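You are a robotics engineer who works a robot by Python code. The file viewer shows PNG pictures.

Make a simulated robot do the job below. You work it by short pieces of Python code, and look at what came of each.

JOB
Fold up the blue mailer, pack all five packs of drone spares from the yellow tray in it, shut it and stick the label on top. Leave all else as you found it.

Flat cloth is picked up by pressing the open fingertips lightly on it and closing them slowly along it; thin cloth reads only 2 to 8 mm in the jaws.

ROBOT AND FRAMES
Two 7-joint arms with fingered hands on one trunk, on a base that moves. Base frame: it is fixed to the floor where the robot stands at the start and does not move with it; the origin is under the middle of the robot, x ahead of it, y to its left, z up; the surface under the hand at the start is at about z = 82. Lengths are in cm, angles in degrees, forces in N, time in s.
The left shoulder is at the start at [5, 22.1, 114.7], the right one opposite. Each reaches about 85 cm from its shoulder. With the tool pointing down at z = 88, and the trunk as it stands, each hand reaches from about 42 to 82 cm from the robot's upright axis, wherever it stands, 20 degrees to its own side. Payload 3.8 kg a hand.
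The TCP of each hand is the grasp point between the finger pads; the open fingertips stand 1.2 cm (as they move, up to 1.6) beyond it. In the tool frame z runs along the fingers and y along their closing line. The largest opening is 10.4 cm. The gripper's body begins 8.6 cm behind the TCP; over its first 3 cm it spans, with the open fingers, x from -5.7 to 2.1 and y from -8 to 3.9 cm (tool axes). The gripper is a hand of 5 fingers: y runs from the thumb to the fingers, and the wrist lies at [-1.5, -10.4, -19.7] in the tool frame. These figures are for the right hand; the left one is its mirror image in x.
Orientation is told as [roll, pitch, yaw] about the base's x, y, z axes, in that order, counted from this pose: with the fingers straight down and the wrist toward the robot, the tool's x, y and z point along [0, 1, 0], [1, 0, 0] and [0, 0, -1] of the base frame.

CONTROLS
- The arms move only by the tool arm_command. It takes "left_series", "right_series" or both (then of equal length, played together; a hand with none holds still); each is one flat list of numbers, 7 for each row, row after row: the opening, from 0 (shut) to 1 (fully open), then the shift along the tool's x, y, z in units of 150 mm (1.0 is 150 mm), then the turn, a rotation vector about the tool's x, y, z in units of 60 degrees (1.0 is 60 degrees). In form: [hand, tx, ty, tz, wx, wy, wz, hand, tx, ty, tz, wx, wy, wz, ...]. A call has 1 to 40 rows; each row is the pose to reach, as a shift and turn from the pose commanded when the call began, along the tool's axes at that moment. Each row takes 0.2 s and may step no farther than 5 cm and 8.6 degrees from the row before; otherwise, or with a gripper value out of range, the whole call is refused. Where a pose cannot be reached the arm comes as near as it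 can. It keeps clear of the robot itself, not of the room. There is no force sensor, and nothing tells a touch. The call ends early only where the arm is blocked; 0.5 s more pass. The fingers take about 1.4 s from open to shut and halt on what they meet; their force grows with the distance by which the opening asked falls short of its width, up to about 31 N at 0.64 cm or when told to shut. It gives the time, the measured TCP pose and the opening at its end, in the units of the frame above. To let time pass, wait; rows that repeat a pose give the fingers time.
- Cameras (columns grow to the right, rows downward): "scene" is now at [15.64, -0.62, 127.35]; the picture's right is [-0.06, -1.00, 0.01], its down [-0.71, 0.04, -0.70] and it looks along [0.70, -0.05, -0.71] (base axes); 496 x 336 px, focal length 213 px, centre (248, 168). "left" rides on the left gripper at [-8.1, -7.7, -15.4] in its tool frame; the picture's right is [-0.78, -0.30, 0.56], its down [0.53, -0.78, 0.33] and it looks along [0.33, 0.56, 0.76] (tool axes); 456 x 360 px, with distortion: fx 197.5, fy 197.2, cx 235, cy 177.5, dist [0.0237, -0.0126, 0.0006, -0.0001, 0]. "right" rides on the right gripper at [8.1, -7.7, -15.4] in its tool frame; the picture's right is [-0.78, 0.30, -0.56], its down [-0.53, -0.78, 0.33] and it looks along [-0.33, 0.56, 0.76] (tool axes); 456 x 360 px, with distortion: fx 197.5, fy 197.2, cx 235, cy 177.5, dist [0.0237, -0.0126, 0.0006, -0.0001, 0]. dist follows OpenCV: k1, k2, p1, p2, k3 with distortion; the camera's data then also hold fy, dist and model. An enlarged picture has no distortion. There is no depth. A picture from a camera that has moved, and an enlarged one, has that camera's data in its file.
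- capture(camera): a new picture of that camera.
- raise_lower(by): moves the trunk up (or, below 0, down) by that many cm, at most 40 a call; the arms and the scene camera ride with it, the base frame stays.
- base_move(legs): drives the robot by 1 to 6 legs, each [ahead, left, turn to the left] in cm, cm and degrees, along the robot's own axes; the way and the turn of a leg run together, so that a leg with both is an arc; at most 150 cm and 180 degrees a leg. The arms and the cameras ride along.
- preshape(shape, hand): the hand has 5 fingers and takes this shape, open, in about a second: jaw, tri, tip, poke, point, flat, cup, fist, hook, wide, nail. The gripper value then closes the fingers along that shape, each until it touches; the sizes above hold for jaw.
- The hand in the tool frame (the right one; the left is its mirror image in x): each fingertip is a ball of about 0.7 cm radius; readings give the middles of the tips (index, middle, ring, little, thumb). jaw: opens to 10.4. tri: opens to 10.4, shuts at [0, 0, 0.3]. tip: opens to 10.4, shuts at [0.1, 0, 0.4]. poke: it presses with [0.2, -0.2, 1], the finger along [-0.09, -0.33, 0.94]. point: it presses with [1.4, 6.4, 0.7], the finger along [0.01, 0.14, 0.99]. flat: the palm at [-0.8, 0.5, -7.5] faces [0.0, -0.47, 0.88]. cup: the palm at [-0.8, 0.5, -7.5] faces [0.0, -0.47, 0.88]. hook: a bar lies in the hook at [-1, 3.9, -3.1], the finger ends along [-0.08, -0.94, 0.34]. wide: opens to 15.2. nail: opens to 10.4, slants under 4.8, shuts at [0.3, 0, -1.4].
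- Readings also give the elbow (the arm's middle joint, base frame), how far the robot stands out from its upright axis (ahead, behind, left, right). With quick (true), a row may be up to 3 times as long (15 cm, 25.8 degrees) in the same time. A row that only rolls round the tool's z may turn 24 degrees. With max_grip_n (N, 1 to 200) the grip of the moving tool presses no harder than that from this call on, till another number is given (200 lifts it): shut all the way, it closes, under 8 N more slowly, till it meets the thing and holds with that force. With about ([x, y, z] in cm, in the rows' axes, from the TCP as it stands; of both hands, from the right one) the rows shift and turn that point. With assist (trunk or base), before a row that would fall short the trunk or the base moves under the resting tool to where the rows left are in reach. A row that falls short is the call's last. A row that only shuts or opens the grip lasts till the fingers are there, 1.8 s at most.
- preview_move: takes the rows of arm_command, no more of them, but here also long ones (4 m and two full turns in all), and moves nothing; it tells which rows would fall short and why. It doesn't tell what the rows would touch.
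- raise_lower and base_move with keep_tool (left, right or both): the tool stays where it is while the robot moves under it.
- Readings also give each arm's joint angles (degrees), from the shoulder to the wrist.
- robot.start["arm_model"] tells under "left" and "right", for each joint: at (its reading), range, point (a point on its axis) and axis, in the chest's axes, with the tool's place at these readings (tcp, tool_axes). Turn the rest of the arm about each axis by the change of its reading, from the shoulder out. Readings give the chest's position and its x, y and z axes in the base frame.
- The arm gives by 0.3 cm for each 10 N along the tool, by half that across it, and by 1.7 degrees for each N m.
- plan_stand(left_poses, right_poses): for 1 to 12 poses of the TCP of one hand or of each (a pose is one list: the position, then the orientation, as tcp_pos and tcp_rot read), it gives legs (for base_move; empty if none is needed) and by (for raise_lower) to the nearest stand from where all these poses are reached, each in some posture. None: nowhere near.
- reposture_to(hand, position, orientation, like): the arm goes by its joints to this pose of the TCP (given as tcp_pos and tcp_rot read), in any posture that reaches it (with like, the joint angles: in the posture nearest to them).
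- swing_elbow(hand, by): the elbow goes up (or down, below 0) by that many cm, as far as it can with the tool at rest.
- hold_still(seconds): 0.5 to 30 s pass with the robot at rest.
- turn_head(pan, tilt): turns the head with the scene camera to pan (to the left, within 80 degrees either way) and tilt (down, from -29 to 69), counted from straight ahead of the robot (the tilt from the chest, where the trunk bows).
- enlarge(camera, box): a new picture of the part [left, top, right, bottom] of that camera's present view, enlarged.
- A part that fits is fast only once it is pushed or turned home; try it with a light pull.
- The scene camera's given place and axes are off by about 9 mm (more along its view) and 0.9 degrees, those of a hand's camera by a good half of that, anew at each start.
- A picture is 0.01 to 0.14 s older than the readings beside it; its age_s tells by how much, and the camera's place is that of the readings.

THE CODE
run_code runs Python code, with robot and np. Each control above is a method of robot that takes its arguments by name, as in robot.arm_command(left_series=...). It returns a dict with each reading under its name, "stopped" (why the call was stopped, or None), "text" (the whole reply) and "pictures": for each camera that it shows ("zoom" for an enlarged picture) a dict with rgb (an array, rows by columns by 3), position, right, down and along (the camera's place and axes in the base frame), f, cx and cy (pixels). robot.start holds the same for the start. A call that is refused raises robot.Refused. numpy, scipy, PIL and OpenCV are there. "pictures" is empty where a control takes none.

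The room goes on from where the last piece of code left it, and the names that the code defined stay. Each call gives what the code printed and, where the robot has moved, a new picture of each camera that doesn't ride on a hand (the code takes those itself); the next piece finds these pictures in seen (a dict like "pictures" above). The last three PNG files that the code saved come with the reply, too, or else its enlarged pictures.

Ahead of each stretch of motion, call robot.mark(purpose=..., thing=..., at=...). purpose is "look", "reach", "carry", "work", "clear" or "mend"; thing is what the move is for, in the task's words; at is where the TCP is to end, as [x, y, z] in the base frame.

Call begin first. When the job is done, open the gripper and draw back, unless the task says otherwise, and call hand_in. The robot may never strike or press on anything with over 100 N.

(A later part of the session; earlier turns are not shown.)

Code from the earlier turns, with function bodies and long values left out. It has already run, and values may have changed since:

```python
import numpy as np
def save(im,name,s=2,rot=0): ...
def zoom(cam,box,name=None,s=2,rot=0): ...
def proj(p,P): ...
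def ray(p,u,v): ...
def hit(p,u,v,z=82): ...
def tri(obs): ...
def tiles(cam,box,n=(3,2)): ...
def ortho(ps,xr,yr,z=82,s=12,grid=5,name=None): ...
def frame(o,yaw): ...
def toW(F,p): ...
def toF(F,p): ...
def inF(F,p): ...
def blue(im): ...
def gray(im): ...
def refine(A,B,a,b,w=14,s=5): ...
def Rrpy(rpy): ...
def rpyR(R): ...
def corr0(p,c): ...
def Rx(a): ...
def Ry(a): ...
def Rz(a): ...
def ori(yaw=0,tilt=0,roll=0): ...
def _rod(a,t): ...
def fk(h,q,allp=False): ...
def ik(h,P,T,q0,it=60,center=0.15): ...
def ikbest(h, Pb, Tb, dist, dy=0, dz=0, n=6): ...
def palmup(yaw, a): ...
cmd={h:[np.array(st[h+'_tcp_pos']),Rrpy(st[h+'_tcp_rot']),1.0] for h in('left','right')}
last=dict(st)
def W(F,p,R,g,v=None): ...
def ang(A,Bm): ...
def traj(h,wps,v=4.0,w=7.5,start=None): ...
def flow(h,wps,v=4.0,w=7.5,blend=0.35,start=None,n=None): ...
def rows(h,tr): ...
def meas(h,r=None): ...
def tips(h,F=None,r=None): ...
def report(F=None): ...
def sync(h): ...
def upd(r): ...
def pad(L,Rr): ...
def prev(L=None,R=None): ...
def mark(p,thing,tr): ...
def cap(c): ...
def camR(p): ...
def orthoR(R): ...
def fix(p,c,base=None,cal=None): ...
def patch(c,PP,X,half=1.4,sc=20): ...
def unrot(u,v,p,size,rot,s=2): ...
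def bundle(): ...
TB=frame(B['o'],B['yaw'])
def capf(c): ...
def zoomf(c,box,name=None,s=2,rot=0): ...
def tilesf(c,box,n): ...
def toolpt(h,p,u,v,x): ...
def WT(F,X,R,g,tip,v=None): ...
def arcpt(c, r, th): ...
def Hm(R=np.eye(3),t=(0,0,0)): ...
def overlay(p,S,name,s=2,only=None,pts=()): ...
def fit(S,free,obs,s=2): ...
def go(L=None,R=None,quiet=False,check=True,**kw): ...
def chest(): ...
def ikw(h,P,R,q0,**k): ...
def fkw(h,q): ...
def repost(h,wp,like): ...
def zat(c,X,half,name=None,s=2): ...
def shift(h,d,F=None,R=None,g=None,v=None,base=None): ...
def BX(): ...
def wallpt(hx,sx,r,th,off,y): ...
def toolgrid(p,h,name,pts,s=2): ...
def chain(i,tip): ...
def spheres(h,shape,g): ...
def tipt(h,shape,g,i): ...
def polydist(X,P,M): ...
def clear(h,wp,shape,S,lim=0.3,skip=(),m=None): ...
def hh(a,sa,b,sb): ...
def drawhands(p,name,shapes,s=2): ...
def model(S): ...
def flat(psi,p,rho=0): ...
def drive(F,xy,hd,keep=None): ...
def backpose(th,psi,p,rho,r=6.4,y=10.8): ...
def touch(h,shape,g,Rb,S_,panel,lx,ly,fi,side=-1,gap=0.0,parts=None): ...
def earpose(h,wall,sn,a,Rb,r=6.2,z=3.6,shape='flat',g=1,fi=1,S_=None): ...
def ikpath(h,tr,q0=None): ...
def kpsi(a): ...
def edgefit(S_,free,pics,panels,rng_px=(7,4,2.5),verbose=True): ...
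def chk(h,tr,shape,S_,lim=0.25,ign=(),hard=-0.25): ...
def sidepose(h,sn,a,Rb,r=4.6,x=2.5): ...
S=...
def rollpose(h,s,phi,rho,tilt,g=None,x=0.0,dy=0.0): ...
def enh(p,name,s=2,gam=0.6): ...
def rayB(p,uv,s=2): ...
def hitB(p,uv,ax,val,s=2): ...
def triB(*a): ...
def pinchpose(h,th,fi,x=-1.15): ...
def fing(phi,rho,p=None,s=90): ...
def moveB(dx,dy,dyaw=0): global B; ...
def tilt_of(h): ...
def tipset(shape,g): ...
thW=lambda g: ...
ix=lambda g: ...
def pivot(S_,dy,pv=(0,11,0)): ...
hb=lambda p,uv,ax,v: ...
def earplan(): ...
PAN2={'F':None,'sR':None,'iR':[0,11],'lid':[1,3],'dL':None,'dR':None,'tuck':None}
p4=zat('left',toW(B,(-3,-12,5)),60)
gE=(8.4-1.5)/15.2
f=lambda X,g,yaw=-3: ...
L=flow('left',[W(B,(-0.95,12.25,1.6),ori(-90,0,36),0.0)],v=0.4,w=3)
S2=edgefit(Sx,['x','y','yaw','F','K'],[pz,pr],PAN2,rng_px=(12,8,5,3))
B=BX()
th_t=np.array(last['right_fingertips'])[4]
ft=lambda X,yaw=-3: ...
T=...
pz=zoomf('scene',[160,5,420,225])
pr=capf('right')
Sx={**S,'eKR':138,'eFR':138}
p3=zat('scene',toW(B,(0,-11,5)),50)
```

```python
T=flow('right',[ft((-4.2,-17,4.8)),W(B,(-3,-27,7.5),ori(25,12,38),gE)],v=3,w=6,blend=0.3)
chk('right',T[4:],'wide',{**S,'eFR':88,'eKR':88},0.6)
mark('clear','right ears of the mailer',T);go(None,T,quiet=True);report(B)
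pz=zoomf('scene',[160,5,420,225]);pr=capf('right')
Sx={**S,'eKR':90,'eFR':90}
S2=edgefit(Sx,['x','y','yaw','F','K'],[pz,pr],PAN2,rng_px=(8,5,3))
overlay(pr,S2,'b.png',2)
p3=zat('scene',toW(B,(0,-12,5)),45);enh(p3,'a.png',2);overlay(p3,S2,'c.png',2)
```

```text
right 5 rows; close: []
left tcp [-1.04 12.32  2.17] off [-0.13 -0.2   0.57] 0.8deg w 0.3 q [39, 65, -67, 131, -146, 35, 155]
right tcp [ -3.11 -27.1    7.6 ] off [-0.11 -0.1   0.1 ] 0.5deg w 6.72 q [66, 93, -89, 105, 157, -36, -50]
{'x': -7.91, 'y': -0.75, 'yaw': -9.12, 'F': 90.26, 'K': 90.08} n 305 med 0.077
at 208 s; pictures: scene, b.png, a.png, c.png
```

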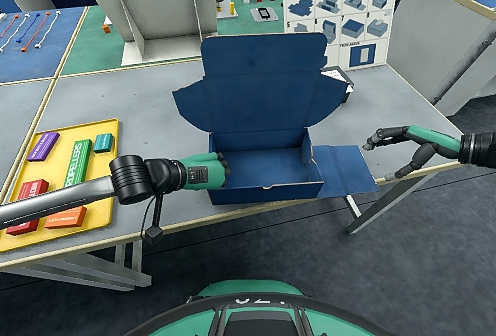

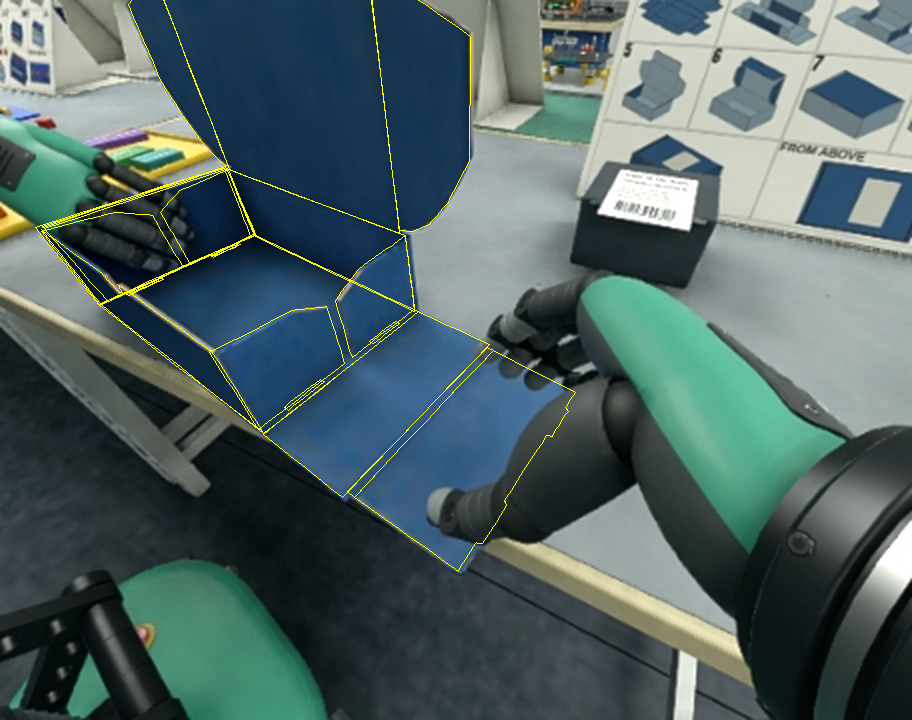

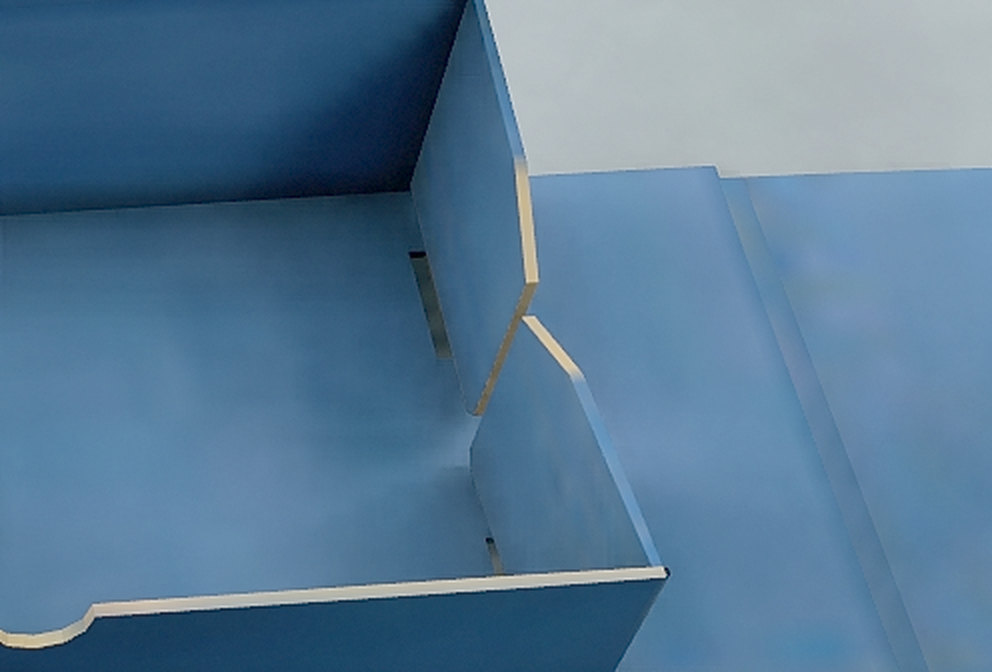

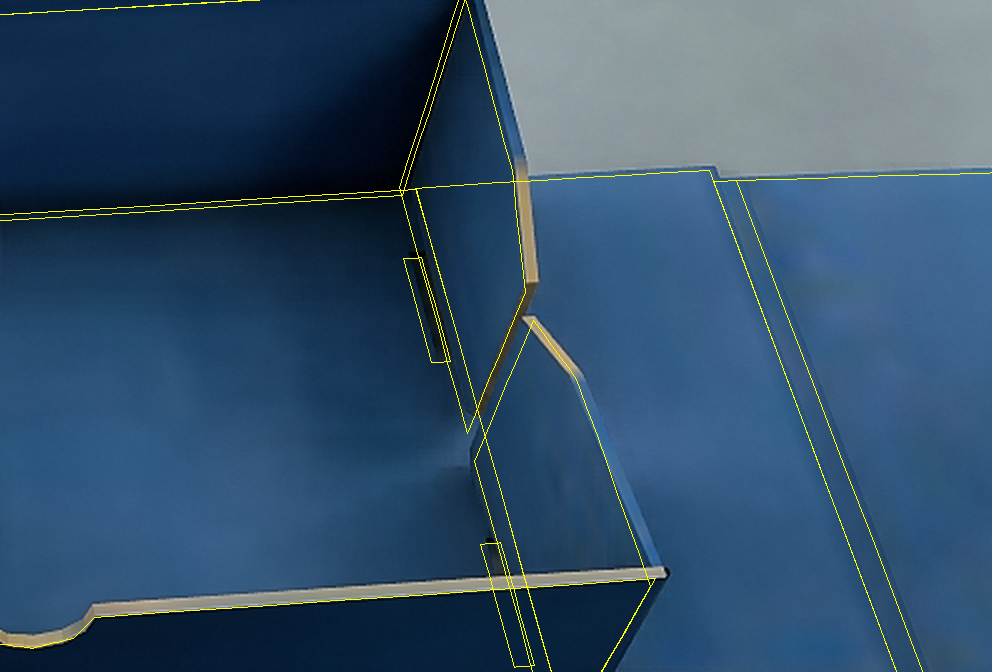

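```python
S.update(S2);B=BX();Bold=B;Sold=dict(S)
St=pivot(S,-13.5,(-0.5,12.4,0));print(St['x'],St['y'],St['yaw'])
def inframe(St):
    return frame(toW(TB,(St['x'],St['y'],0)),TB['yaw']+St['yaw'])
def strokeR(St):
    """right-hand poses that lift the right side panel on the backs of the fingers"""
    global B
    Bk=B;B=inframe(St);o=[]
    for s,r,tilt,g,x in[(0,11.8,66,.45,-3.6),(10,12.2,65,.45,-3.6),(22,12.8,63,.5,-3.6),(34,13.5,60,.56,-3.4),(46,14.2,57,.63,-2.8),(58,14.0,55,.63,-1.8),(72,13.6,56,.63,-0.8),(84,13.3,57,.63,0)]:
        Sx={**St,'sR':s,'pR':0,'iR':0};Rb=ori(90,tilt);Rw=B['R']@Rb
        P_,M=model(Sx)['sR'];Rt_=TB['R'].T@Rw;nm,C_,rr=spheres('right','jaw',g)
        tcp=M[:3,3]+M[:3,:3]@[r,x+1.1,0]-Rt_@tipt('right','jaw',g,1)
        loc=(tcp+C_@Rt_.T-M[:3,3])@M[:3,:3]
        fi=np.array([n.startswith(('index','middle','ring','little','palm')) for n in nm])&(np.abs(loc[:,1])<7.9)
        ex=np.maximum(loc[:,0]-16.1,0);ok=fi&(ex<rr);need=(loc[:,2]+np.sqrt(np.maximum(rr**2-ex**2,0))+0.1)[ok]
        w=(toW(TB,tcp-need.max()*M[:3,2]),Rw,g,None);o.append(w)
        print(s,toF(B,w[0]).round(1),np.array(nm)[ok][need.argmax()],loc[ok][need.argmax()][0].round(1),[c for c in clear('right',w,'jaw',Sx,1.2) if not c[2].startswith(('iR','pR'))][:3])
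    B=Bk;return o
ST=strokeR(St)
Bt=inframe(St)
pre0=(ST[0][0]+Bt['R']@np.array([0,-0.5,-1.3]),ST[0][1],0.45,None)
pre1=(ST[0][0]+Bt['R']@np.array([-1,-10,-1.0]),ST[0][1],0.45,None)
print(ikw('right',pre0[0],pre0[1],np.array(last['right_joint angles']),it=80,center=0.05)[:3])
T=flow('right',[W(B,(-12,-33,7.5),ori(55,40,15),gE),pre1,pre0]+ST,v=4,w=8)
print(ikpath('right',T));prev(None,T)
```

```text
-10.745965157575416 -0.06595413594853738 -22.619999999999997
0 [ -3.6 -26.1  -7.2] middle1 14.7 []
10 [ -3.6 -27.1  -4.4] middle1 15.6 []
22 [ -3.6 -27.6  -0.7] middle1 16.8 []
34 [ -3.4 -27.3   2.9] middle1 16.6 []
46 [ -2.8 -26.4   5.9] middle2 16.1 []
58 [ -1.8 -24.    8.2] middle2 16.1 []
72 [ -0.8 -20.3   9.7] middle2 15.7 []
84 [ -0.  -17.4  10.1] middleT 13.3 []
(array([  10.01527961,   29.51862783,    2.77375242,   39.98479535,
        125.62740586, -114.43664325, -124.88894843]), np.float64(4.229654501840856e-14), np.float64(0.5633567537261968))
([(np.float64(0.0), 3), (np.float64(2.3), 0), (np.float64(2.6), 0), (np.float64(0.2), 0), (np.float64(0.0), 2), (np.float64(6.2), 0), (np.float64(3.9), 0), (np.float64(4.9), 0), (np.float64(13.5), 0), (np.float64(25.2), 0), (np.float64(23.4), 0), (np.float64(20.8), 0), (np.float64(16.6), 0), (np.float64(13.1), 0), (np.float64(10.8), 0), (np.float64(10.4), 0), (np.float64(12.5), 0), (np.float64(16.0), 0), (np.float64(17.4), 0)], array([ 170.,  147., -147.,  105.,  125.,  -86.,  -84.]))
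PREVIEW 19 rows: right hand would fall short: row 6, 7, 8, 9, 10, 11, 12, 13, 14, 15, 16, 17, 18, 19 (row 6: joint 3, 5 at its end (1 is at the shoulder); short by 1.0 cm and 3.0 degrees; another posture of the arm reaches the last pose; with assist the robot looks for a place from which the rows are in reach)
right fingertips at the last pose, as now bent (base frame): [[38.8, -28.7, 95.5], [40.0, -29.9, 95.5], [41.1, -31.1, 95.8], [41.7, -32.9, 96.7], [36.3, -32.6, 88.6]]
at 208 s; pictures: scene
```

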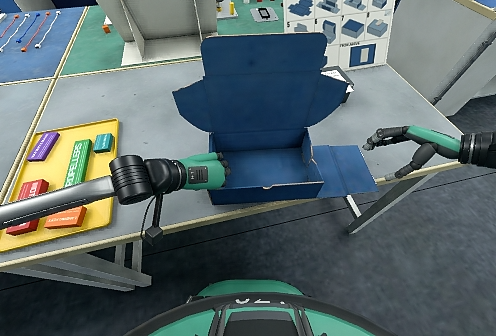

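```python
rng=np.random.default_rng(0)
def best_ik(h,w,dz=0,n=14):
    c,Cm=chest();c=c+np.array([0,0,dz]);o=[]
    lo,hi=np.array(robot.start['arm_model'][h]['range']).T
    for k in range(n):
        q,e,mg,_=ik(h,Cm.T@(w[0]-c),Cm.T@w[1],lo+(hi-lo)*rng.uniform(.15,.85,7),it=70,center=0.3)
        if e<0.3:o.append((round(mg),q.round().astype(int).tolist()))
    o.sort(key=lambda x:-x[0]);u=[]
    for x in o:
        if all(np.abs(np.array(x[1])-y[1]).max()>40 for y in u):u.append(x)
    return u[:3]
import time;t0=time.time()
for dz in(0,-10):
  for yaw,tilt in((90,66),(90,56),(70,66),(70,56),(50,60)):
    w=W(Bt,(-3.6,-26.5,-8),ori(yaw,tilt),.45);print(dz,yaw,tilt,best_ik('right',w,dz,8))
  for nm_,w in(('s84',ST[-1]),('end',W(Bt,(0,-12.3,3),ori(90,0),.1)),('palm',W(Bt,(0,-12.3,2),ori(90,0,-38),.1))): print(dz,nm_,best_ik('right',w,dz,8))
print(time.time()-t0)
```

```text
0 90 66 [(11, [22, 49, -60, 43, -4, 104, 38]), (8, [43, 50, -109, 43, -153, -107, -154])]
0 90 56 [(25, [20, 59, -61, 59, -5, 90, 39]), (11, [0, 32, 6, 59, 123, -104, -118])]
0 70 66 [(29, [-1, 54, -41, 62, 5, 86, 32]), (14, [-7, 17, 25, 62, 123, -101, -118])]
0 70 56 [(42, [-12, 58, -27, 75, -4, 73, 37]), (10, [28, 70, -89, 75, -151, -77, -162])]
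0 50 60 [(45, [-8, 66, -52, 83, 37, 70, 7]), (25, [-18, 2, 36, 83, 117, -85, -116]), (2, [168, 115, 133, 83, 34, 69, 8])]
0 s84 [(43, [23, 80, -53, 101, 3, 65, 53]), (8, [-58, 119, 8, 101, 40, 76, 24])]
0 end [(24, [53, 69, -68, 120, -88, 51, 139]), (24, [39, 66, -52, 120, 88, -57, -41])]
0 palm [(6, [-21, 25, -3, 138, -141, 59, 105]), (6, [-12, 60, -19, 138, 33, -39, -40])]
-10 90 66 [(24, [7, 68, -44, 76, 0, 91, 45]), (2, [48, 73, -100, 76, -162, -93, -148])]
-10 90 56 [(34, [10, 77, -50, 84, 1, 81, 43]), (16, [-11, 33, 18, 84, 128, -99, -101])]
-10 70 66 [(36, [-30, 47, 6, 90, -16, 77, 54]), (36, [-4, 79, -49, 90, 25, 79, 24]), (20, [-16, 14, 32, 90, 126, -95, -101])]
-10 70 56 [(45, [4, 87, -59, 98, 27, 70, 22]), (35, [-31, 36, 20, 98, -38, 74, 70]), (26, [-20, 16, 33, 98, 120, -89, -97])]
-10 50 60 [(38, [2, 89, -67, 106, 52, 71, -2]), (31, [-35, 13, 29, 106, -47, 67, 71]), (23, [-26, 0, 38, 106, 118, -79, -100])]
-10 s84 [(31, [-18, 68, 11, 113, -17, 64, 83]), (31, [15, 93, -36, 113, 11, 62, 58]), (28, [-1, 28, 22, 113, 124, -87, -66])]
-10 end [(18, [48, 69, -46, 126, 96, -66, -34])]
-10 palm []
9.605408668518066
at 208 s; pictures: none, as the robot has not moved
```

```python
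def jpath(h,q0,q1,g,n=10):
    c,Cm=chest();o=[]
    for t in np.linspace(0,1,n+1):
        p,T_=fk(h,np.array(q0)+(np.array(q1)-np.array(q0))*t)[:2];o.append((c+Cm@p,Cm@T_,g))
    return o
q0=np.array(last['right_joint angles'])
wout=W(TB,(-26,-33,10),ori(25,30,25),gE)
Tout=flow('right',[wout],v=4,w=8);print(ikpath('right',Tout))
wre=W(Bt,(-7,-37,4),ori(68,58),gE);print(toF(TB,wre[0]))
sol=best_ik('right',wre,0,10);print(sol)
q1=[s for s in sol if s[1][5]>0][0][1]
for w in jpath('right',q0,q1,gE): print(toF(TB,w[0]).round(1),clear('right',w,'wide',S,4)[:2],round(ang(w[1],wre[1])))
```

```text
([(np.float64(0.0), 4), (np.float64(0.0), 1), (np.float64(0.0), 7), (np.float64(0.0), 16), (np.float64(0.0), 17)], array([ 120.,  127., -130.,  110.,  143.,  -56.,  -65.]))
[-31.43834701 -31.52744382   4.        ]
[(25, [-36, 37, 34, 87, -33, 90, 71]), (14, [-23, 22, 44, 87, 129, -101, -97]), (12, [158, 85, 135, 87, 35, 91, 18])]
[-15.4 -26.9   7.5] [] 58
[-10.2 -29.3   5.2] [(3.2, 'thumbT', 'iR+'), (3.4, 'thumbT', 'table')] 56
[ -4.4 -31.1   5.7] [(3.1, 'thumbT', 'iR+'), (3.2, 'thumbT', 'table')] 52
[  0.5 -32.2   8.6] [] 46
[  3.2 -32.9  12.9] [] 42
[  2.8 -33.5  17.1] [] 41
[ -0.4 -33.7  19.7] [] 41
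[ -5.6 -33.4  19.6] [] 39
[-12.3 -32.6  16.5] [] 33
[-20.7 -32.   10.7] [] 20
[-31.5 -32.    4.1] [] 1
at 208 s; pictures: none, as the robot has not moved
```

```python
res=[]
for pos in((-8,-36,6),(-12,-36,6),(-8,-34,12),(-12,-34,12)):
  for yaw,tilt in((68,58),(55,55),(45,50),(35,55)):
    w=W(Bt,pos,ori(yaw,tilt),gE);c,Cm=chest()
    for seed in([20,95,-80,95,60,70,-10],[50,105,-100,100,80,70,-30],[0,80,-50,95,30,70,10]):
        q,e,mg,_=ik('right',Cm.T@(w[0]-c),Cm.T@w[1],seed,it=30,center=0.02)
        if e>0.3 or q[5]<0: continue
        jp=jpath('right',q0,q,gE,8);Ps=np.array([x[0] for x in jp]);ln=np.linalg.norm(np.diff(Ps,axis=0),axis=1).sum();rot=sum(ang(a[1],b[1]) for a,b in zip(jp,jp[1:]))
        cl=min([k[0] for x in jp for k in clear('right',x,'wide',S,4)]+[4])
        res.append((round(ln),round(rot),cl,round(mg),pos,yaw,tilt,q.round().astype(int).tolist()))
for r_ in sorted(res)[:24]:print(r_)
```

```text
(39, 94, -2.2, 16, (-8, -34, 12), 35, 55, [32, 118, -104, 128, 60, 74, -3])
(39, 96, -2.7, 28, (-8, -36, 6), 35, 55, [31, 106, -107, 116, 61, 79, -5])
(40, 97, -2.2, 16, (-8, -34, 12), 35, 55, [14, 117, -91, 128, 65, 81, -7])
(40, 98, -2.6, 28, (-8, -36, 6), 35, 55, [11, 105, -90, 116, 65, 83, -7])
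(40, 98, -1.4, 19, (-8, -34, 12), 45, 50, [31, 121, -97, 125, 50, 69, 8])
(40, 99, -2.5, 31, (-8, -36, 6), 45, 50, [30, 109, -101, 113, 51, 72, 5])
(41, 100, -2.0, 19, (-8, -34, 12), 45, 50, [14, 121, -86, 125, 56, 75, 3])
(41, 101, -2.6, 31, (-8, -36, 6), 45, 50, [12, 109, -87, 113, 56, 77, 2])
(41, 102, -2.8, 26, (-8, -36, 6), 35, 55, [-14, 106, -70, 116, 70, 89, -10])
(42, 102, -2.1, 16, (-8, -34, 12), 35, 55, [-8, 119, -75, 128, 71, 89, -10])
(43, 97, -1.7, 14, (-12, -34, 12), 35, 55, [29, 120, -109, 130, 56, 79, -7])
(43, 99, -2.7, 27, (-12, -36, 6), 35, 55, [28, 107, -111, 117, 59, 84, -9])
(43, 100, -2.6, 26, (-12, -36, 6), 35, 55, [8, 105, -95, 117, 63, 89, -11])
(43, 101, -2.4, 29, (-12, -36, 6), 45, 50, [28, 110, -105, 115, 49, 77, 0])
(43, 106, -2.5, 31, (-8, -36, 6), 45, 50, [-13, 111, -68, 113, 62, 83, -2])
(44, 99, -2.2, 14, (-12, -34, 12), 35, 55, [11, 118, -96, 130, 62, 87, -11])
(44, 100, -1.6, 17, (-12, -34, 12), 45, 50, [28, 123, -102, 127, 48, 74, 3])
(44, 103, -2.8, 29, (-12, -36, 6), 45, 50, [9, 110, -91, 115, 54, 82, -3])
(44, 103, -2.5, 21, (-12, -36, 6), 35, 55, [-16, 106, -75, 117, 67, 94, -14])
(44, 106, -1.8, 19, (-8, -34, 12), 45, 50, [-7, 123, -73, 125, 64, 83, -2])
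(44, 111, -1.2, 27, (-8, -34, 12), 55, 55, [32, 115, -95, 117, 41, 76, 15])
(44, 114, -2.6, 35, (-8, -36, 6), 55, 55, [31, 104, -99, 104, 42, 80, 12])
(44, 115, -2.7, 32, (-8, -36, 6), 55, 55, [13, 104, -84, 104, 45, 83, 9])
(45, 102, -1.5, 17, (-12, -34, 12), 45, 50, [11, 122, -91, 127, 54, 80, -2])
at 208 s; pictures: none, as the robot has not moved
```

```python
def selfmotion(h,q,P,R,steps=40,sgn=-1,dq=8):
    c,Cm=chest();Pc,Rc=Cm.T@(P-c),Cm.T@R;q=np.array(q,float);o=[];pv=None
    for k in range(steps):
        p,t,pts,axs=fk(h,q,True);J=np.vstack([np.cross(axs,p-pts).T/20,axs.T]);n=np.linalg.svd(J)[2][-1]
        if pv is None: n*=np.sign((Cm@(fk(h,q+n,True)[2][3]-pts[3]))[2])*sgn
        elif n@pv<0:n=-n
        pv=n;q,e,mg,pts=ik(h,Pc,Rc,q+dq*n,it=8,center=0)
        if e>0.2:break
        o.append((q.round().astype(int).tolist(),toF(TB,c+Cm@pts[3]).round().tolist(),round(mg)))
    return o
print(toF(TB,np.array(last['right_elbow'])))
for x in selfmotion('right',q0,*cmd['right'][:2],steps=30,dq=10)[::2]:print(x)
def ikpath2(h,tr,q0,center=0.3,it=25,dz=0):
    c,Cm=chest();c=c+np.array([0,0,dz]);q=np.array(q0,float);o=[]
    for w in tr:
        q,e,mg,_=ik(h,Cm.T@(w[0]-c),Cm.T@w[1],q,it=it,center=center);o.append((round(float(e),1),round(mg),q.round().astype(int).tolist()))
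    return o
for dz in(0,-7):
    tr=[W(Bt,(-3.6,-26.5,-8),ori(60,60),.45),W(Bt,(-3.6,-27.3,-1),ori(70,60),.45)]+ST[3:]+[W(Bt,(0,-13,9),ori(90,45),.1),W(Bt,(0,-11,7),ori(90,20),.1),W(Bt,(0,-12.3,3),ori(90,0),.1)]
    for x in ikpath2('right',tr,[-18,2,36,83,117,-85,-116],dz=dz):print(dz,x)
```

```text
[-54.98066409 -39.52552263  36.04      ]
([73, 92, -96, 104, 157, -37, -50], [-55.0, -40.0, 36.0], 7)
([87, 92, -110, 104, 156, -38, -49], [-55.0, -40.0, 35.0], 8)
([102, 92, -124, 104, 155, -38, -48], [-55.0, -40.0, 35.0], 9)
([116, 93, -137, 104, 153, -38, -47], [-55.0, -40.0, 35.0], 10)
([126, 94, -147, 104, 152, -38, -46], [-55.0, -39.0, 34.0], 0)
0 (0.0, 24, [-15, 9, 32, 77, 118, -91, -115])
0 (0.0, 21, [-17, 17, 31, 87, 122, -94, -103])
0 (0.0, 13, [-9, 33, 18, 81, 131, -102, -100])
0 (0.0, 16, [-11, 33, 21, 90, 130, -99, -94])
0 (0.0, 20, [-10, 32, 21, 96, 127, -95, -89])
0 (0.0, 24, [-7, 29, 19, 100, 125, -91, -85])
0 (0.0, 26, [-5, 27, 15, 101, 122, -89, -83])
0 (0.0, 34, [-4, 31, 8, 110, 112, -79, -77])
0 (0.0, 25, [6, 50, -11, 119, 96, -66, -57])
0 (0.0, 24, [26, 60, -37, 120, 83, -64, -41])
-7 (0.0, 28, [-21, 8, 35, 94, 119, -87, -103])
-7 (0.0, 24, [-20, 16, 36, 101, 124, -91, -92])
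-7 (0.0, 15, [-12, 32, 26, 94, 133, -100, -88])
-7 (0.0, 17, [-12, 33, 28, 100, 132, -98, -82])
-7 (0.0, 21, [-9, 32, 27, 105, 129, -94, -77])
-7 (0.0, 25, [-5, 30, 24, 109, 126, -90, -73])
-7 (0.0, 28, [-3, 27, 20, 110, 123, -87, -71])
-7 (0.0, 27, [-1, 34, 11, 117, 114, -78, -66])
-7 (0.0, 20, [12, 55, -8, 124, 101, -68, -48])
-7 (0.0, 19, [37, 65, -38, 125, 91, -68, -35])
at 208 s; pictures: none, as the robot has not moved
```

```python
for x in selfmotion('right',q0,*cmd['right'][:2],steps=40,sgn=1,dq=10)[::3]:print(x)
res=[]
for pos in((-8,-36,6),(-12,-36,6),(-8,-38,3),(-12,-34,12)):
  for yaw,tilt in((60,58),(45,50),(60,40)):
    w=W(Bt,pos,ori(yaw,tilt),gE);c,Cm=chest()
    for seed in([-15,15,32,85,120,-91,-105],[0,45,0,90,135,-90,-90]):
        q,e,mg,_=ik('right',Cm.T@(w[0]-c),Cm.T@w[1],seed,it=30,center=0.02)
        if e>0.3: continue
        jp=jpath('right',q0,q,gE,8);Ps=np.array([x[0] for x in jp]);ln=np.linalg.norm(np.diff(Ps,axis=0),axis=1).sum();rot=sum(ang(a[1],b[1]) for a,b in zip(jp,jp[1:]))
        cl=min([k[0] for x in jp for k in clear('right',x,'wide',S,4)]+[4])
        res.append((round(ln),round(rot),cl,round(mg),pos,yaw,tilt,q.round().astype(int).tolist()))
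for r_ in sorted(res)[:24]:print(r_)
```

```text
([59, 92, -82, 104, 158, -37, -50], [-55.0, -40.0, 36.0], 6)
([37, 92, -61, 104, 159, -37, -52], [-54.0, -40.0, 36.0], 5)
([16, 93, -40, 104, 162, -37, -53], [-54.0, -40.0, 37.0], 2)
(47, 101, 2.3, 22, (-8, -38, 3), 60, 58, [-31, 23, 43, 90, 135, -93, -103])
(48, 96, 1.4, 27, (-8, -38, 3), 60, 40, [-39, 25, 47, 103, 124, -82, -95])
(49, 106, 2.4, 26, (-8, -36, 6), 60, 58, [-34, 20, 45, 99, 135, -89, -99])
(50, 101, 1.6, 25, (-8, -36, 6), 60, 40, [-41, 23, 49, 111, 123, -81, -89])
(51, 105, 1.7, 17, (-8, -38, 3), 60, 58, [-26, 17, 48, 90, 128, -98, -99])
(52, 102, 2.6, 26, (-8, -38, 3), 60, 40, [-32, 19, 50, 103, 117, -89, -91])
(53, 107, 2.9, 27, (-8, -36, 6), 60, 40, [-34, 17, 51, 111, 117, -88, -85])
(53, 111, 2.4, 20, (-8, -36, 6), 60, 58, [-28, 14, 50, 99, 128, -95, -94])
(53, 113, 2.3, 22, (-12, -36, 6), 60, 58, [-39, 16, 48, 102, 136, -93, -100])
(54, 110, 1.6, 21, (-12, -36, 6), 60, 40, [-45, 17, 52, 114, 124, -85, -91])
(56, 117, 3.0, 17, (-12, -36, 6), 60, 58, [-33, 11, 52, 102, 130, -98, -95])
(57, 115, 2.0, 24, (-12, -36, 6), 60, 40, [-39, 13, 55, 114, 118, -91, -88])
(57, 121, 2.4, 25, (-12, -34, 12), 60, 58, [-41, 12, 54, 115, 137, -90, -90])
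(58, 116, 1.8, 27, (-8, -38, 3), 45, 50, [-39, 12, 48, 105, 128, -77, -99])
(58, 118, 2.2, 19, (-12, -34, 12), 60, 40, [-45, 15, 59, 125, 125, -85, -81])
(60, 121, 0.9, 25, (-8, -36, 6), 45, 50, [-41, 10, 50, 113, 127, -74, -94])
(60, 122, 3.2, 19, (-12, -34, 12), 60, 40, [-39, 11, 60, 125, 121, -90, -78])
(60, 125, 3.5, 21, (-12, -34, 12), 60, 58, [-35, 7, 56, 115, 132, -94, -86])
(62, 122, 2.3, 29, (-8, -38, 3), 45, 50, [-32, 6, 53, 105, 120, -84, -94])
(63, 130, 1.0, 21, (-12, -36, 6), 45, 50, [-45, 4, 53, 115, 128, -79, -96])
(64, 128, 2.3, 27, (-8, -36, 6), 45, 50, [-34, 4, 54, 113, 120, -81, -89])
(67, 135, 2.5, 23, (-12, -36, 6), 45, 50, [-38, 0, 57, 115, 122, -85, -92])
(67, 139, 2.6, 17, (-12, -34, 12), 45, 50, [-46, 1, 58, 127, 129, -77, -87])
(69, 143, 2.9, 17, (-12, -34, 12), 45, 50, [-40, -3, 61, 127, 124, -83, -83])
at 208 s; pictures: none, as the robot has not moved
```

```python
for pos,o_ in(((-6,-33,7),ori(55,25,5)),((-6,-33,7),ori(60,40,0)),((-6,-36,5),ori(60,50,0)),((-6,-36,5),ori(45,40,0)),((-4,-33,9),ori(70,30,0))):
    w=W(Bt,pos,o_,gE);T=flow('right',[w],v=4,w=8);o,q=ikpath('right',T);print(pos,o[-1],min(x[1] for x in o),q,clear('right',w,'wide',S,2)[:2])
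    for sg in(1,-1):
        sm=selfmotion('right',q,w[0],w[1],steps=45,sgn=sg,dq=10)
        if sm: print('   ',sg,len(sm),sm[-1],min(sm,key=lambda x:x[1][2]))
```

```text
(-6, -33, 7) (np.float64(0.0), 15) 5 [ 106.  132. -126.  124.  136.  -47.  -83.] []
    1 5 ([79, 123, -112, 124, 164, -38, -106], [-68.0, -33.0, 40.0], 0) ([101, 129, -124, 124, 141, -44, -88], [-71.0, -30.0, 33.0], 18)
    -1 4 ([128, 146, -132, 124, 115, -62, -70], [-72.0, -24.0, 23.0], 1) ([128, 146, -132, 124, 115, -62, -70], [-72.0, -24.0, 23.0], 1)
(-6, -33, 7) (np.float64(0.0), 7) 0 [ 122.  140. -136.  116.  142.  -60. -100.] []
    1 4 ([103, 127, -132, 116, 164, -53, -118], [-70.0, -31.0, 33.0], 0) ([117, 136, -136, 116, 148, -58, -105], [-72.0, -28.0, 27.0], 11)
    -1 2 ([131, 147, -136, 116, 132, -67, -93], [-71.0, -24.0, 21.0], 0) ([131, 147, -136, 116, 132, -67, -93], [-71.0, -24.0, 21.0], 0)
(-6, -36, 5) (np.float64(0.0), 2) 0 [ 134.  145. -141.  101.  145.  -74. -106.] []
    1 45 ([120, 131, -144, 101, 164, -68, -121], [-70.0, -30.0, 27.0], 0) ([130, 140, -143, 101, 151, -72, -111], [-70.0, -26.0, 23.0], 4)
(-6, -36, 5) (np.float64(0.1), 0) 0 [ 118.  147. -137.  117.  145.  -50. -104.] []
    1 45 ([106, 137, -136, 117, 164, -45, -119], [-73.0, -27.0, 31.0], 0) ([114, 144, -137, 117, 151, -48, -109], [-74.0, -25.0, 28.0], 3)
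(-4, -33, 9) (np.float64(0.0), 19) 3 [ 115.  124. -128.  115.  142.  -60.  -94.] []
    1 5 ([82, 115, -109, 115, 164, -53, -112], [-66.0, -35.0, 38.0], 0) ([108, 122, -125, 115, 147, -58, -98], [-68.0, -33.0, 32.0], 17)
    -1 6 ([149, 147, -135, 115, 113, -84, -75], [-66.0, -25.0, 17.0], 0) ([149, 147, -135, 115, 113, -84, -75], [-66.0, -25.0, 17.0], 0)
at 208 s; pictures: none, as the robot has not moved
```

```python
for pos,o_ in(((0,-30,8),ori(50,0,10)),((0,-30,8),ori(40,5,0)),((-2,-33,7),ori(45,10,0)),((3,-31,8),ori(55,15,0))):
    w=W(Bt,pos,o_,gE);T=flow('right',[w],v=4,w=8);o,q=ikpath('right',T);print(pos,o[-1],min(x[1] for x in o),q,clear('right',w,'wide',S,2)[:2])
    for sg in(1,-1):
        sm=selfmotion('right',q,w[0],w[1],steps=45,sgn=sg,dq=10)
        if sm: print('   ',sg,len(sm),sm[-1],min(sm,key=lambda x:x[1][2]))
for q1 in([-31,23,43,90,135,-93,-103],):
  for w in jpath('right',q0,q1,gE): print(toF(TB,w[0]).round(1),clear('right',w,'wide',S,5)[:2])
```

```text
(0, -30, 8) (np.float64(0.0), 20) 10 [ 67. 105. -83. 124. 115. -40. -35.] []
    1 45 ([4, 121, -35, 124, 164, -23, -72], [-53.0, -37.0, 50.0], 0) ([60, 105, -77, 124, 117, -39, -36], [-60.0, -38.0, 40.0], 20)
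    -1 12 ([152, 125, -147, 124, 88, -72, -27], [-62.0, -33.0, 22.0], 0) ([152, 125, -147, 124, 88, -72, -27], [-62.0, -33.0, 22.0], 0)
(0, -30, 8) (np.float64(0.0), 9) 9 [ 57. 112. -79. 135.  89. -21. -10.] []
    1 45 ([14, 123, -47, 135, 164, -2, -74], [-56.0, -36.0, 51.0], 0) ([50, 113, -73, 135, 90, -18, -10], [-61.0, -37.0, 44.0], 9)
    -1 15 ([155, 147, -145, 135, 66, -76, -26], [-63.0, -25.0, 15.0], 0) ([155, 147, -145, 135, 66, -76, -26], [-63.0, -25.0, 15.0], 0)
(-2, -33, 7) (np.float64(0.0), 12) 8 [  77.  119. -101.  132.  117.  -24.  -51.] []
    1 45 ([41, 119, -75, 132, 164, -13, -91], [-62.0, -35.0, 47.0], 0) ([71, 118, -97, 132, 122, -21, -55], [-66.0, -35.0, 41.0], 12)
    -1 10 ([142, 146, -136, 132, 82, -67, -41], [-68.0, -25.0, 19.0], 1) ([142, 146, -136, 132, 82, -67, -41], [-68.0, -25.0, 19.0], 1)
(3, -31, 8) (np.float64(0.0), 23) 8 [  85.  108. -103.  121.  132.  -31.  -67.] []
    1 8 ([36, 109, -64, 121, 164, -23, -93], [-59.0, -38.0, 43.0], 0) ([78, 107, -98, 121, 135, -29, -70], [-62.0, -37.0, 38.0], 23)
    -1 13 ([163, 147, -145, 121, 83, -79, -50], [-60.0, -26.0, 14.0], 0) ([163, 147, -145, 121, 83, -79, -50], [-60.0, -26.0, 14.0], 0)
[-15.4 -26.9   7.5] []
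[-13.5 -22.3   8.7] []
[-12.3 -18.1  10. ] [(3.0, 'ring1', 'dR+'), (3.3, 'little2', 'dR+')]
[-11.6 -15.   11.3] [(2.3, 'little1', 'dR+'), (2.5, 'little0', 'dR+')]
[-11.3 -13.4  12.5] [(2.7, 'little1', 'dR+'), (2.8, 'little0', 'dR+')]
[-11.5 -13.6  13.3] [(3.3, 'thumbT', 'eFR-'), (3.4, 'little1', 'dR+')]
[-12.3 -15.5  13.1] [(4.5, 'little1', 'dR+'), (4.5, 'little2', 'dR+')]
[-14.3 -18.9  11.7] []
[-18.1 -23.3   9.2] [(4.4, 'thumbT', 'iR+'), (4.6, 'thumb2', 'iR+')]
[-24.  -27.8   6.1] []
[-32.4 -31.8   3.3] []
at 208 s; pictures: none, as the robot has not moved
```

```python
res=[];c,Cm=chest()
for sp in((0,0,0),(-4,-5,2),(-7,-4,4),(-2,-8,3)):
    ws=shift('right',sp,TB);o,qs=ikpath('right',traj('right',[ws],v=2));
    if o[-1][0]>0.3: continue
    for pos in((-8,-38,3),(-6,-40,0),(-10,-42,3),(-6,-38,8)):
      for yaw,tilt in((60,58),(72,58)):
        w=W(Bt,pos,ori(yaw,tilt),gE)
        for seed in([-15,15,32,85,120,-91,-105],[0,70,-45,80,10,80,30],[-30,40,20,85,-25,85,60]):
            q,e,mg,_=ik('right',Cm.T@(w[0]-c),Cm.T@w[1],seed,it=25,center=0.05)
            if e>0.3: continue
            jp=jpath('right',qs,q,gE,8);Ps=np.array([x[0] for x in jp]);ln=np.linalg.norm(np.diff(Ps,axis=0),axis=1).sum()+np.linalg.norm(sp)
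            cl=min([k[0] for x in jp[1:-1] for k in clear('right',x,'wide',S,6)]+[6])
            res.append((round(ln),cl,round(mg),sp,pos,yaw,tilt,q.round().astype(int).tolist()))
for r_ in sorted([r for r in res if r[1]>=3.5])[:24]:print(r_)
```

```text
(46, 3.7, 7, (-4, -5, 2), (-6, -40, 0), 72, 58, [-16, 32, 37, 68, 129, -108, -106])
(47, 3.7, 7, (-2, -8, 3), (-6, -40, 0), 72, 58, [-16, 32, 37, 68, 129, -108, -106])
(49, 4.3, 5, (-4, -5, 2), (-10, -42, 3), 72, 58, [-24, 31, 44, 75, 133, -110, -103])
(49, 4.3, 7, (-7, -4, 4), (-6, -40, 0), 72, 58, [-16, 32, 37, 68, 129, -108, -106])
(50, 3.5, 10, (-4, -5, 2), (-8, -38, 3), 72, 58, [-23, 27, 42, 82, 131, -105, -101])
(50, 4.6, 5, (-2, -8, 3), (-10, -42, 3), 72, 58, [-24, 31, 44, 75, 133, -110, -103])
(51, 5.2, 5, (-7, -4, 4), (-10, -42, 3), 72, 58, [-24, 31, 44, 75, 133, -110, -103])
(52, 4.4, 10, (-7, -4, 4), (-8, -38, 3), 72, 58, [-23, 27, 42, 82, 131, -105, -101])
(53, 5.0, 12, (-7, -4, 4), (-6, -38, 8), 72, 58, [-21, 27, 45, 89, 132, -103, -91])
(61, 3.9, 11, (-7, -4, 4), (-10, -42, 3), 60, 58, [-26, 21, 52, 83, 130, -104, -100])
(61, 4.2, 17, (-7, -4, 4), (-8, -38, 3), 60, 58, [-25, 17, 49, 90, 127, -98, -98])
(63, 4.7, 19, (-7, -4, 4), (-6, -38, 8), 60, 58, [-23, 17, 52, 97, 128, -96, -89])
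(75, 3.5, 24, (-2, -8, 3), (-6, -38, 8), 60, 58, [-42, 33, 41, 97, -31, 82, 75])
(75, 3.8, 24, (-2, -8, 3), (-6, -38, 8), 72, 58, [-39, 44, 35, 89, -27, 91, 73])
(76, 4.3, 24, (-4, -5, 2), (-6, -38, 8), 72, 58, [-39, 44, 35, 89, -27, 91, 73])
(77, 4.3, 24, (-4, -5, 2), (-6, -38, 8), 60, 58, [-42, 33, 41, 97, -31, 82, 75])
(79, 3.5, 23, (-4, -5, 2), (-10, -42, 3), 60, 58, [-43, 36, 38, 83, -28, 92, 65])
(83, 5.6, 22, (-7, -4, 4), (-8, -38, 3), 72, 58, [-38, 45, 27, 82, -26, 93, 64])
(83, 6, 24, (-7, -4, 4), (-8, -38, 3), 60, 58, [-42, 34, 35, 90, -30, 85, 66])
(83, 6, 24, (-7, -4, 4), (-6, -38, 8), 72, 58, [-39, 44, 35, 89, -27, 91, 73])
(85, 6, 24, (-7, -4, 4), (-6, -38, 8), 60, 58, [-42, 33, 41, 97, -31, 82, 75])
(86, 5.6, 15, (-7, -4, 4), (-10, -42, 3), 72, 58, [-39, 47, 29, 75, -24, 100, 62])
(87, 6, 23, (-7, -4, 4), (-10, -42, 3), 60, 58, [-43, 36, 38, 83, -28, 92, 65])
at 208 s; pictures: none, as the robot has not moved
```

```python
T=flow('right',[shift('right',(-6,-4.5,3.5),TB)],v=4)
wre=W(Bt,(-7,-38,3),ori(66,58),gE)
robot.mark(purpose='reach',thing='right side wall of the mailer',at=[float(x) for x in np.round(wre[0],1)])
go(None,T,quiet=True)
c,Cm=chest();q,e,mg,_=ik('right',Cm.T@(wre[0]-c),Cm.T@wre[1],[-25,22,45,88,132,-98,-100],it=12,center=0.0);print(q.round(),e,mg)
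print([clear('right',x,'wide',S,4.5)[:1] for x in jpath('right',last['right_joint angles'],q,gE,8)])
repost('right',wre,q)
r=upd(robot.preshape(shape='jaw',hand='right'));cmd['right'][2]=1.0;report(B)
```

```text
[ -24.   24.   43.   84.  130. -100. -101.] 2.5494710642009274e-14 15.15575238880757
[[], [], [], [(4.4, 'little1', 'dR+')], [(4.3, 'little1', 'dR+')], [], [], [(4.4, 'thumbT', 'iR+')], []]
None []
left tcp [-6.95 11.75  2.23] off [-0.13 -0.05  0.63] 0.5deg w 0.3 q [40, 65, -67, 131, -146, 35, 155]
right tcp [-31.96 -32.45   3.13] off [-0.14 -0.    0.13] 0.2deg w 6.72 q [-23, 23, 45, 85, 129, -101, -99]
left tcp [-1.03 12.49  2.23] off [-0.12 -0.07  0.63] 0.5deg w 0.3 q [40, 65, -67, 131, -146, 35, 155]
right tcp [-18.69 -35.09   3.14] off [-0.1  -0.    0.14] 0.1deg w 9.56 q [-23, 23, 45, 85, 129, -101, -99]
at 214 s; pictures: scene
```

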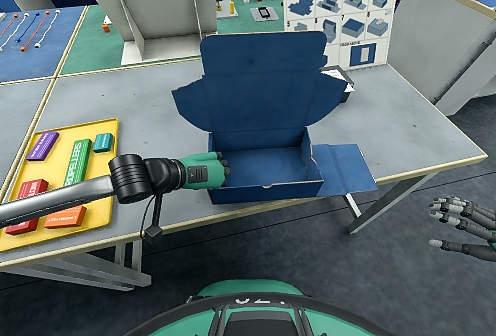

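```python
wl0=W(B,(-1.0,12.5,2.3),ori(-90,0,36),0.0);wl1=W(Bt,(-1.0,12.5,2.3),ori(-90,0,36),0.0)
L=traj('left',[wl0],v=1);L+=flow('left',[wl1],v=1,w=2.5,start=L[-1])
R=flow('right',[W(Bt,(-5.5,-35,-8),ori(68,60),0.45)],v=2.5,w=5,n=len(L))
chk('right',R,'jaw',St,2.0)
mark('work','mailer, turned so its side panel overhangs',L);go(L,R,quiet=True)
pz=zoomf('scene',[160,5,420,235]);pr=capf('right')
for dy in(0,3): S2=edgefit(pivot(St,dy),['x','y','yaw','F','K'],[pz,pr],PAN2,rng_px=(12,8,5,3))
overlay(pz,S2,'a.png',2);overlay(pr,S2,'b.png',2);report(Bt)
```

```text
right 8 rows; close: []
{'x': -9.68, 'y': -0.33, 'yaw': -17.33, 'F': 90.39, 'K': 89.71} n 367 med 0.132
{'x': -9.69, 'y': -0.35, 'yaw': -17.35, 'F': 90.43, 'K': 89.68} n 368 med 0.126
left tcp [-1.13 12.45  2.31] off [-0.13 -0.05  0.01] 0.4deg w 0.25 q [44, 67, -69, 127, -118, 30, 125]
right tcp [ -5.44 -35.    -7.95] off [0.06 0.   0.05] 0.3deg w 4.58 q [-9, 23, 34, 58, 120, -106, -118]
at 217 s; pictures: scene, a.png, b.png
```

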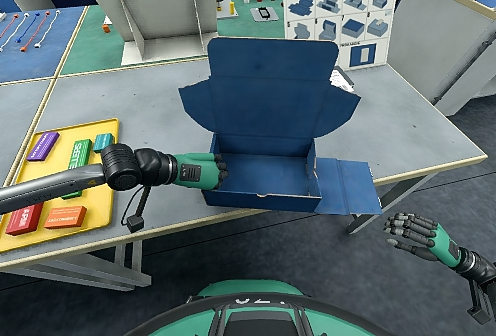

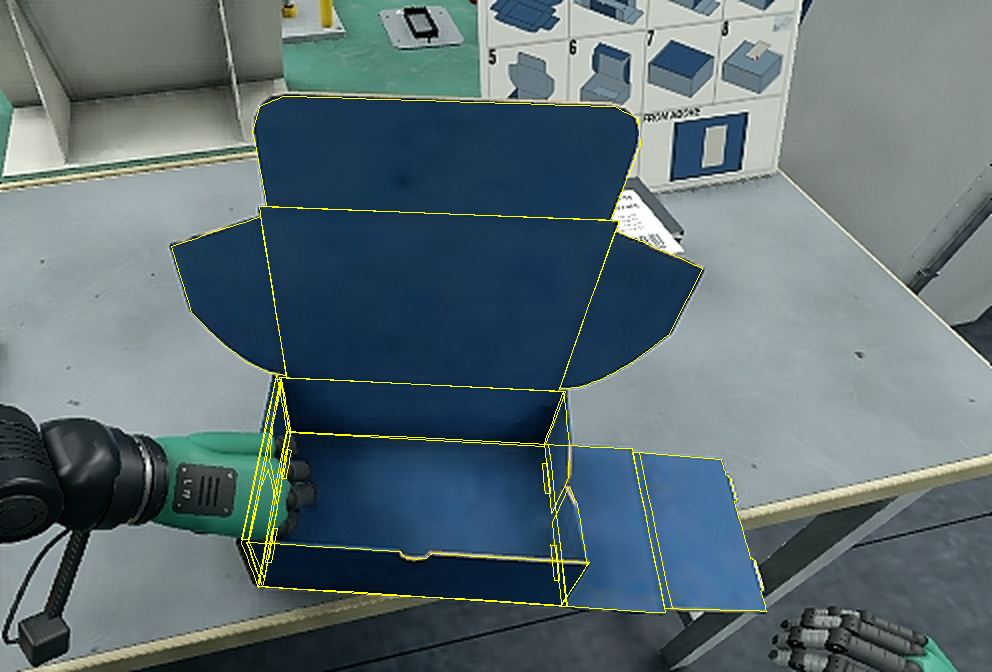

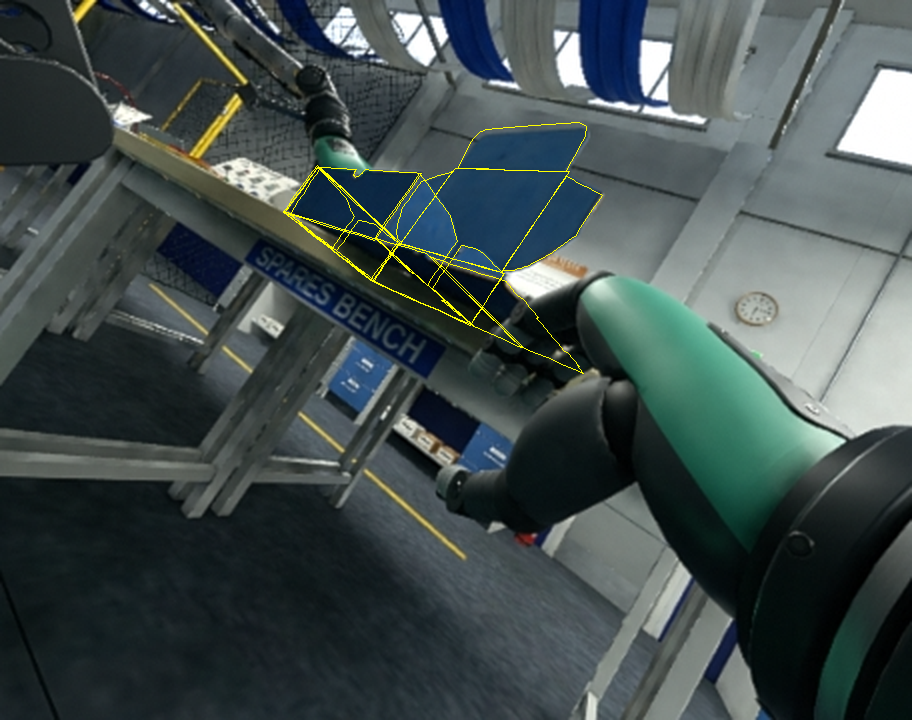

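```python
S.update(S2);B=BX();print(tips('left',B).round(2));report(B)
def liftR(rows_):
    o=[]
    for s,r,yaw,tilt,g,x in rows_:
        Sx={**S,'sR':s,'pR':0,'iR':0};Rw=B['R']@ori(yaw,tilt)
        P_,M=model(Sx)['sR'];Rt_=TB['R'].T@Rw;nm,C_,rr=spheres('right','jaw',g)
        tcp=M[:3,3]+M[:3,:3]@[r,x,0]-Rt_@tipt('right','jaw',g,1)
        loc=(tcp+C_@Rt_.T-M[:3,3])@M[:3,:3]
        fi=np.array([n.startswith(('index','middle','ring','little','palm')) for n in nm])&(np.abs(loc[:,1])<7.9)
        ex=np.maximum(loc[:,0]-16.1,0);ok=fi&(ex<rr);need=(loc[:,2]+np.sqrt(np.maximum(rr**2-ex**2,0))+0.1)[ok]
        w=(toW(TB,tcp-need.max()*M[:3,2]),Rw,g,None);o.append(w)
        print(s,toF(B,w[0]).round(1),np.array(nm)[ok][need.argmax()],loc[ok][need.argmax()][:2].round(1),[c for c in clear('right',w,'jaw',Sx,1.8) if not c[2].startswith(('iR','pR'))][:3])
    return o
ST=liftR([(0,11.5,74,62,.45,-4.6),(10,12.0,74,62,.45,-4.6),(22,12.6,75,61,.45,-4.4),(34,13.3,77,59,.5,-4.0),(46,14.0,80,57,.58,-3.0),(58,13.8,83,55,.63,-1.5),(72,13.4,86,55,.63,0),(84,13.1,88,56,.63,1.0)])
pre0=(ST[0][0]+B['R']@np.array([0,-0.3,-1.2]),ST[0][1],0.45,None)
tl=lambda g:tipt('left','jaw',g,4)
c0=toF(B,cmd['left'][0]);Rh=ori(-80,10)
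w0=W(B,(c0[0],12.4,c0[2]+0.1),ori(-93,0,36),0.28)
L=[(cmd['left'][0],cmd['left'][1],0.28)]*2
L+=flow('left',[W(B,(c0[0],12.4,10.8),ori(-88,3,20),0.28),WT(B,(-0.8,4.5,10.5),ori(-82,8,5),0.06,tl(.06)),WT(B,(-0.8,3.0,2.2),Rh,0.06,tl(.06))],v=3,w=6,blend=0.2,start=L[-1])
L+=traj('left',[WT(B,(-0.8,3.0,0.2),Rh,0.06,tl(.06))],v=0.7,start=L[-1])
chk('left',L[2:-3],'jaw',S,0.5,hard=-0.9)
R=flow('right',[pre0],v=2,w=4,n=len(L));chk('right',R,'jaw',S,1.0)
prev(L,R+flow('right',ST,v=2,w=5,start=R[-1]))
```

```text
[[-1.450e+00  1.161e+01  1.640e+00]
 [ 1.000e-02  1.158e+01  2.680e+00]
 [ 9.900e-01  1.157e+01  3.810e+00]
 [ 1.470e+00  1.140e+01  5.880e+00]
 [-8.700e-01  1.330e+01  2.170e+00]]
left tcp [-1.07 12.45  2.31] off [-0.13 -0.04  0.01] 0.4deg w 0.25 q [44, 67, -69, 127, -118, 30, 125]
right tcp [ -9.72 -34.39  -7.95] off [ 0.06 -0.    0.05] 0.3deg w 4.58 q [-9, 23, 34, 58, 120, -106, -118]
0 [ -6.1 -25.6  -7.3] middle0 [15.6 -5.8] [(1.5, 'littleT', 'table')]
10 [ -6.1 -26.7  -4.6] middle1 [15.2 -5.4] []
22 [ -5.9 -27.2  -1. ] middle1 [16.4 -5.1] []
34 [ -5.5 -26.9   2.8] middle1 [16.2 -4.4] []
46 [ -4.5 -25.9   6. ] middle2 [15.9 -3.1] []
58 [ -2.9 -23.7   8. ] middle2 [15.9 -1.6] []
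72 [ -1.3 -20.3   9.5] middle2 [15.5 -0.1] []
84 [ -0.2 -17.4  10. ] indexT [13.1 -0.7] []
left 10 rows; close: []
right 15 rows; close: []
PREVIEW 30 rows: every row is in reach
left fingertips at the last pose, as now bent (base frame): [[49.4, -16.9, 82.5], [51.1, -17.6, 82.5], [52.5, -18.0, 82.8], [53.9, -18.6, 84.1], [50.7, -15.5, 82.3]]
right fingertips at the last pose, as now bent (base frame): [[40.5, -30.6, 94.3], [41.8, -31.6, 94.3], [43.0, -32.7, 94.6], [43.7, -34.4, 95.5], [38.8, -33.7, 89.3]]
at 217 s; pictures: scene
```

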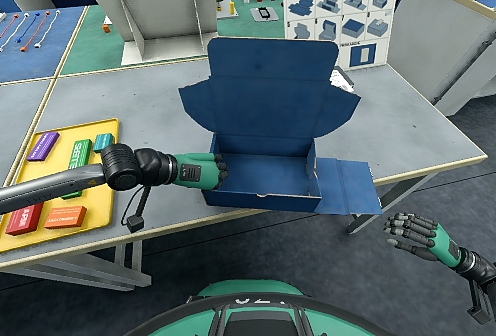

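```python
mark('reach','base of the mailer and its right side panel',R);go(L,R,quiet=True);report(B)
pz=zoomf('scene',[160,5,420,235]);pl=capf('left')
S2=edgefit(S,['x','y','yaw','F','K'],[pz],PAN2,rng_px=(8,5,3))
overlay(pz,S2,'a.png',2);overlay(pl,S2,'b.png',2)
p3=zat('scene',toW(B,(0,12,4)),40);enh(p3,'c.png',1.5)
```

```text
left tcp [-0.57  2.3   1.59] off [0.05 0.33 0.91] 0.3deg w 0.66 q [52, 43, -70, 108, -98, 47, 146]
right tcp [ -6.15 -26.02  -8.43] off [-0.   -0.09  0.03] 0.1deg w 4.58 q [0, 20, 24, 57, 114, -107, -117]
{'x': -9.66, 'y': -0.31, 'yaw': -17.39, 'F': 90.11, 'K': 89.7} n 178 med 0.073
at 222 s; pictures: scene, a.png, b.png, c.png
```

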